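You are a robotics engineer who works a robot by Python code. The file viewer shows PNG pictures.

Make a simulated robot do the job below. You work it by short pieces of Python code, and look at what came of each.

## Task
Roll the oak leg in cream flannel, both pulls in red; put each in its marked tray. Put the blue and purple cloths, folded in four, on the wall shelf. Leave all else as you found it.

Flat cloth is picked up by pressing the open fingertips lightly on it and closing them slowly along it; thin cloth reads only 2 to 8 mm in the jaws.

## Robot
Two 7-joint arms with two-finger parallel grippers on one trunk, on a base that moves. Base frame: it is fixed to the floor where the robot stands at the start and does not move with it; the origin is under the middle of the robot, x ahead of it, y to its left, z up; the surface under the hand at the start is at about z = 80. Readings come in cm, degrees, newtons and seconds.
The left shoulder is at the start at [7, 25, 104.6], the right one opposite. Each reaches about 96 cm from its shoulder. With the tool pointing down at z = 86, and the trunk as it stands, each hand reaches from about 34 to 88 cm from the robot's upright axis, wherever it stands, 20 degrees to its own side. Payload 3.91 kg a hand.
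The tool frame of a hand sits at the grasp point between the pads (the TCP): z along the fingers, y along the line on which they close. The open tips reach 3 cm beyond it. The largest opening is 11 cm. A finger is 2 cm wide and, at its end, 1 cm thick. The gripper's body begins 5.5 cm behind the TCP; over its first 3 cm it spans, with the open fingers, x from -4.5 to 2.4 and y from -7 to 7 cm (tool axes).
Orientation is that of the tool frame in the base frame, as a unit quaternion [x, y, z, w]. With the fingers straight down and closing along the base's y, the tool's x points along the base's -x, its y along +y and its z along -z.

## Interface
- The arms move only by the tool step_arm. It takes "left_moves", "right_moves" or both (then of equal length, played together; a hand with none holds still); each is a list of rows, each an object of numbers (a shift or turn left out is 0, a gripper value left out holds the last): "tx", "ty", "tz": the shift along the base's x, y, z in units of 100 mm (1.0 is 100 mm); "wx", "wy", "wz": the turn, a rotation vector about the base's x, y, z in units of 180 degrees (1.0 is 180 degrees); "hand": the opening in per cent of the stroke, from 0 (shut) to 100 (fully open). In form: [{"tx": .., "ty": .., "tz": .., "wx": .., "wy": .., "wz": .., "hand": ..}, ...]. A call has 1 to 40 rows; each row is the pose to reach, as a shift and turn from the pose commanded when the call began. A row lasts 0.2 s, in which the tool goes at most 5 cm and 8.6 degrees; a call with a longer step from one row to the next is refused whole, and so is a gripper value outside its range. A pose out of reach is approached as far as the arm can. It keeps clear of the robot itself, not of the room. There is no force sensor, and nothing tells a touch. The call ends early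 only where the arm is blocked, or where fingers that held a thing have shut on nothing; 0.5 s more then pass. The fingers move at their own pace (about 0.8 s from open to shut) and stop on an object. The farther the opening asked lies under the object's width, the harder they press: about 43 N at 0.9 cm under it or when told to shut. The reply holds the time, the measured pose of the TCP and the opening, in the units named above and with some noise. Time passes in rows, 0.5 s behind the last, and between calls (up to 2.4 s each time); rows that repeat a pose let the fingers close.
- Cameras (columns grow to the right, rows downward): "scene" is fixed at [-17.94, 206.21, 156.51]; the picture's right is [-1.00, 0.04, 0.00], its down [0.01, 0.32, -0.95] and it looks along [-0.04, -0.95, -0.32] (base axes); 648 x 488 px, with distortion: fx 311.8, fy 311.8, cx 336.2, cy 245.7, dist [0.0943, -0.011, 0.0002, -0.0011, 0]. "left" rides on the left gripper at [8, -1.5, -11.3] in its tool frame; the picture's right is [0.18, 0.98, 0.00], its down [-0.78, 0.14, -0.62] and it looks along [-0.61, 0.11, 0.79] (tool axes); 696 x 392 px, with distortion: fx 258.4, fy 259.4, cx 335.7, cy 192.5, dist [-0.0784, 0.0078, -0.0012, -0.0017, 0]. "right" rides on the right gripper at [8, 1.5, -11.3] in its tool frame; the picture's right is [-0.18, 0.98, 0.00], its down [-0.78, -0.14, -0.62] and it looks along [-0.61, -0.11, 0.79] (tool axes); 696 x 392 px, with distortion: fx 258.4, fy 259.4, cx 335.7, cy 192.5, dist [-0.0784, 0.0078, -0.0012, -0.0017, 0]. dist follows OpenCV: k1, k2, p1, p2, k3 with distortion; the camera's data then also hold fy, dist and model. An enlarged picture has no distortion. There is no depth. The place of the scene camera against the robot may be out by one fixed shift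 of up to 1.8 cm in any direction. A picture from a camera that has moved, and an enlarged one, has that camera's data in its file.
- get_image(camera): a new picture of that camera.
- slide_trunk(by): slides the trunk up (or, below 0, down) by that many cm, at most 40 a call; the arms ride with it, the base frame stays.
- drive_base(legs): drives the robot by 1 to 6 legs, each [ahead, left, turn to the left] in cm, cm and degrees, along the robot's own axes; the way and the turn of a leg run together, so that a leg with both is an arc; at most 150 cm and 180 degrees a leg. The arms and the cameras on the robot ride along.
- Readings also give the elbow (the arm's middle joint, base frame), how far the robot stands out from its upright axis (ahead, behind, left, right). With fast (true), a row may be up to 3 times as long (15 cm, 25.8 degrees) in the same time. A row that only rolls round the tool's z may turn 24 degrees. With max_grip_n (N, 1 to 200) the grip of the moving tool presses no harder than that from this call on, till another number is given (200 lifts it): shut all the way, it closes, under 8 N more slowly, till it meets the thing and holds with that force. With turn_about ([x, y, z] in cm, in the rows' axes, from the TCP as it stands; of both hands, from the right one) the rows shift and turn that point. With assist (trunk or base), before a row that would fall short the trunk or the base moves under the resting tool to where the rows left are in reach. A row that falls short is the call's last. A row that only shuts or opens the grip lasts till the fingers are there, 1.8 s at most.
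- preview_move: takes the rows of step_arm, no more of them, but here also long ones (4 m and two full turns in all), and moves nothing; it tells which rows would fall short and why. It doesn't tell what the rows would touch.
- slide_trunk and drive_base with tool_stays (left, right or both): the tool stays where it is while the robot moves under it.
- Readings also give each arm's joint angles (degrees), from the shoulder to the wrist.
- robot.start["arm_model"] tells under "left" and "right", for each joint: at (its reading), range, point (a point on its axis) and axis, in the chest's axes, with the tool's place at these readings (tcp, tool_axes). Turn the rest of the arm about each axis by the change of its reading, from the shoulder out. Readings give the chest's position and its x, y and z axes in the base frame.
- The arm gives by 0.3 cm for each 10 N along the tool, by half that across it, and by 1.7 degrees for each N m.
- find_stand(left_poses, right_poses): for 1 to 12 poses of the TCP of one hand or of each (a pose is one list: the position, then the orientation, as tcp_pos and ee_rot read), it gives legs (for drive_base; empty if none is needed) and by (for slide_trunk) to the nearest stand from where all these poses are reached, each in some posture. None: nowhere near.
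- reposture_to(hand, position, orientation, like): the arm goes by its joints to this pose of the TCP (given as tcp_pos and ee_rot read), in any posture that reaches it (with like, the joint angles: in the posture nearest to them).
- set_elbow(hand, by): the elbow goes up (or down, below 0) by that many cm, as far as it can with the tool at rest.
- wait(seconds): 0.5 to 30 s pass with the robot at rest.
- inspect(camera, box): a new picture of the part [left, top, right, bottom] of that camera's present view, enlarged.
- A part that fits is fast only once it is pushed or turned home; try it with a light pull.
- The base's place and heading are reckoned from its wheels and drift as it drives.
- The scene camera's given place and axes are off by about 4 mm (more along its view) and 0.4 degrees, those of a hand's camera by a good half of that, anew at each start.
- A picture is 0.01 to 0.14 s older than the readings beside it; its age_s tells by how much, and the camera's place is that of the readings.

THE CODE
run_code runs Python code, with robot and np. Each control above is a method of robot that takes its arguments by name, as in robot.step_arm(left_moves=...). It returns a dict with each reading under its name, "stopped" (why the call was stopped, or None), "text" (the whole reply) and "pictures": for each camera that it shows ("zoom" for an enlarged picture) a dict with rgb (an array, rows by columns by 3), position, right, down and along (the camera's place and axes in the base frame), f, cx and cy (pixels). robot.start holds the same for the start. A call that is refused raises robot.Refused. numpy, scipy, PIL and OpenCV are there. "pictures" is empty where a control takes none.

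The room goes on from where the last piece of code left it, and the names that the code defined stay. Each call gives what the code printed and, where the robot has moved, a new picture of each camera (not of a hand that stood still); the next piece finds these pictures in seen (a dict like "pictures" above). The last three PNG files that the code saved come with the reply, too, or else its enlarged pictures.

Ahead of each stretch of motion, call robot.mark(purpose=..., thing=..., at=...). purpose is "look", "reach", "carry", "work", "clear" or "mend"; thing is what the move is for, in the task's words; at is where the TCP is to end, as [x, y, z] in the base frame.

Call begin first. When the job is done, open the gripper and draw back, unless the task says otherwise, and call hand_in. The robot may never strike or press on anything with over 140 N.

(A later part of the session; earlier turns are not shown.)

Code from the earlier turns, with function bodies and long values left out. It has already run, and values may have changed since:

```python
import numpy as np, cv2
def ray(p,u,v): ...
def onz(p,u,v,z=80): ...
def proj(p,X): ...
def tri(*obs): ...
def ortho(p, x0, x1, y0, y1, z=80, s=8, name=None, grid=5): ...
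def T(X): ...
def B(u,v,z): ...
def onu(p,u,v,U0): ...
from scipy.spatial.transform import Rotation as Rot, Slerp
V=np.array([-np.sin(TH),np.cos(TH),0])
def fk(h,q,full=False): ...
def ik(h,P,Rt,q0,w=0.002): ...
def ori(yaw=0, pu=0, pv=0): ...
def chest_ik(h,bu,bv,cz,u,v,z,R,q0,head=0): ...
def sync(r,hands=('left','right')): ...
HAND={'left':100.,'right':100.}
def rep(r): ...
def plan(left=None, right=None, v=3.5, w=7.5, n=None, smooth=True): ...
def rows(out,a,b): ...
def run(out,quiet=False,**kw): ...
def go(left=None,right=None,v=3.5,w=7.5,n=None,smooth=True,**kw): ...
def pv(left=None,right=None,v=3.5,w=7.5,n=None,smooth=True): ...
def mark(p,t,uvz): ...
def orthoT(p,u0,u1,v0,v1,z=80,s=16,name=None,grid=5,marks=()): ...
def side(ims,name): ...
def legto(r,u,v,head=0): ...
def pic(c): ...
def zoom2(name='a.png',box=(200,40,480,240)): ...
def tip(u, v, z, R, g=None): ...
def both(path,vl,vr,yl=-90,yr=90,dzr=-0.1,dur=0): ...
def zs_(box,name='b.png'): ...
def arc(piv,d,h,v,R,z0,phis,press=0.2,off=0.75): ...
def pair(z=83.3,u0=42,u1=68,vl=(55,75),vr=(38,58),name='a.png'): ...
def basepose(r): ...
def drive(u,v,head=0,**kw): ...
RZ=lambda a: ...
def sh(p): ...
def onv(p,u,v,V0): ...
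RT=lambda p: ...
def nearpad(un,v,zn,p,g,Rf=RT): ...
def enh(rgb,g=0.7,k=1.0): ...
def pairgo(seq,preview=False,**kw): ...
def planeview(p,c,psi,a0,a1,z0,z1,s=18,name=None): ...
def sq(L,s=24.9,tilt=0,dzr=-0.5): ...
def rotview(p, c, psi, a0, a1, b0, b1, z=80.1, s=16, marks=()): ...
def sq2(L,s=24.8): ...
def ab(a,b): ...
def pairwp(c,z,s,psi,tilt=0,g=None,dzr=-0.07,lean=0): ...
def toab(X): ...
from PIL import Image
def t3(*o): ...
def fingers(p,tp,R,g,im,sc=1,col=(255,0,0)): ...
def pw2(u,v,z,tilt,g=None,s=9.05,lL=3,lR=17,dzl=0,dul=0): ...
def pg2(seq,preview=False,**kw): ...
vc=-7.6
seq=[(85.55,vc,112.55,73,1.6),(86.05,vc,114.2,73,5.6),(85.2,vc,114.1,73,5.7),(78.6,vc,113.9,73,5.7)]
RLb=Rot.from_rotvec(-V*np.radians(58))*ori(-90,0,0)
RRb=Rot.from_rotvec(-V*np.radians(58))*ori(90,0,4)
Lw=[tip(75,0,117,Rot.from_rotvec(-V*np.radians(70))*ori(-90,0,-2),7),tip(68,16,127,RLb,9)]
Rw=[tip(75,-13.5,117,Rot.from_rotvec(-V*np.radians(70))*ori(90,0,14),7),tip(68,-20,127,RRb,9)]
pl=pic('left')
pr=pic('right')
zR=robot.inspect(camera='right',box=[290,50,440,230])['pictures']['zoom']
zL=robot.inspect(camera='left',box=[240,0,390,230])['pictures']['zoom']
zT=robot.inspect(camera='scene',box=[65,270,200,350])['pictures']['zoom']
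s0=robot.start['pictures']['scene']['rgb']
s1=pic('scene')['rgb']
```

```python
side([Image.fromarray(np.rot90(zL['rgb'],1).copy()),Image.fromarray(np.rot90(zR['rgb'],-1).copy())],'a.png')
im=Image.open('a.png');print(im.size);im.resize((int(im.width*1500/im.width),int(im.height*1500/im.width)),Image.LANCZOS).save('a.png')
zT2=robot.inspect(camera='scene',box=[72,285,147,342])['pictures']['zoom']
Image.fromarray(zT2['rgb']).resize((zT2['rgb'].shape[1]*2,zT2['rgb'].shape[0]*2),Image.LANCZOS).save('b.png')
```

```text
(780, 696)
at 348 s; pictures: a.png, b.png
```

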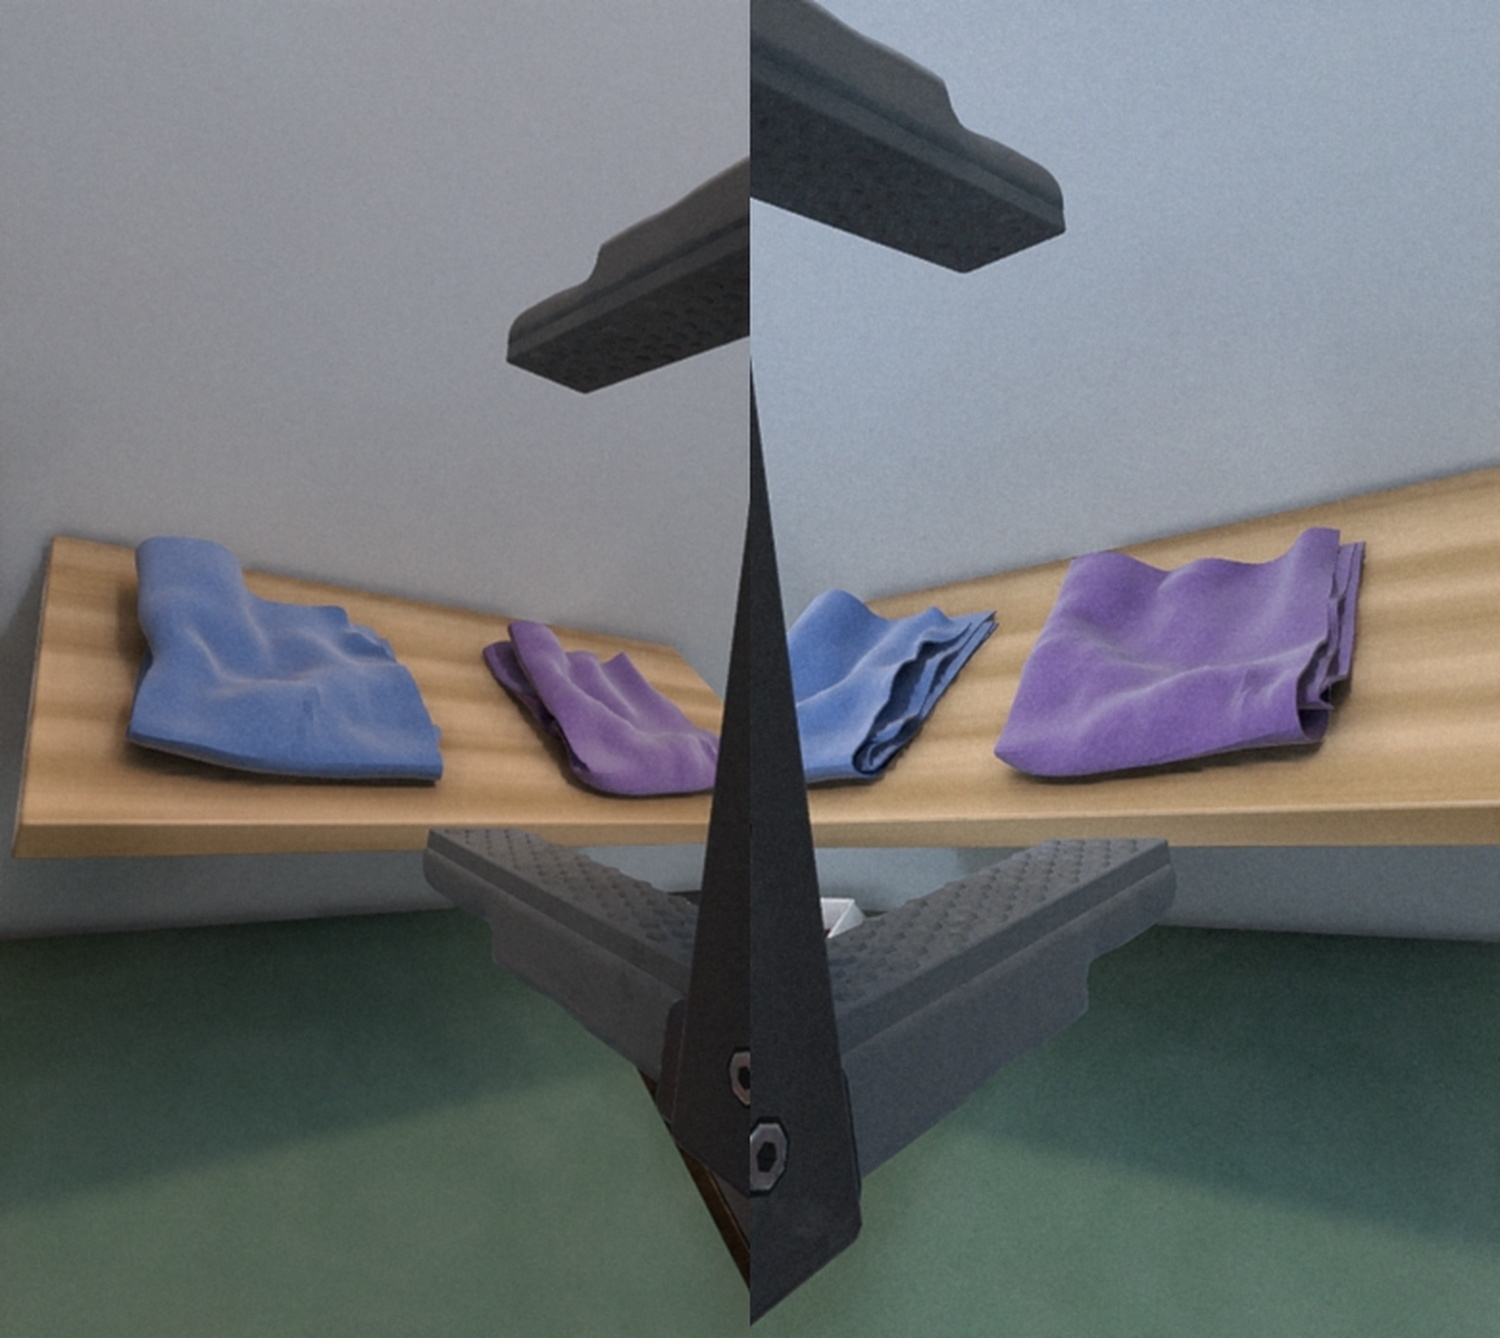

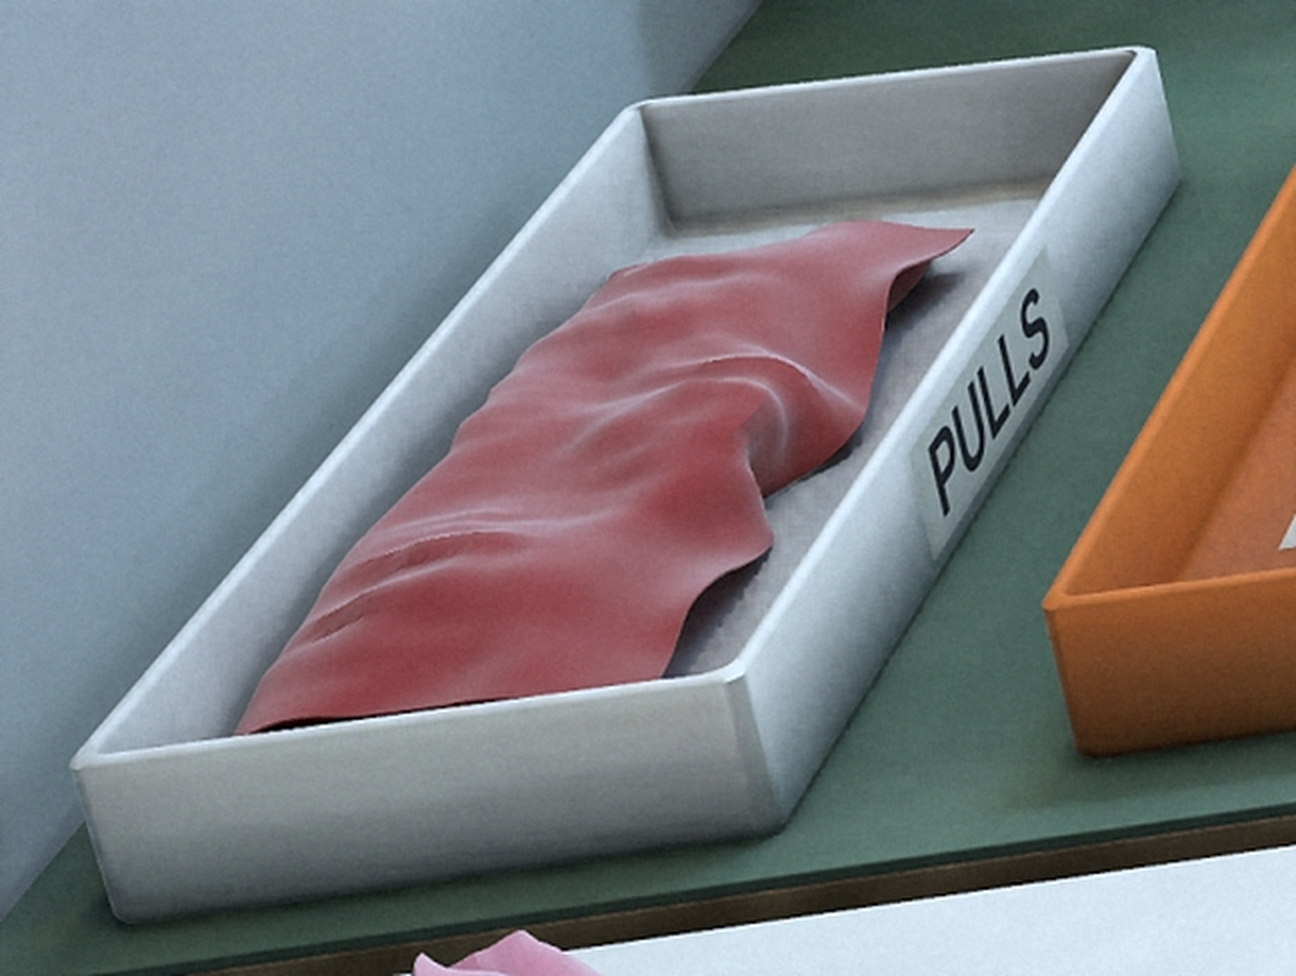

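Request:
hand_in()

```text
Handed in.
```

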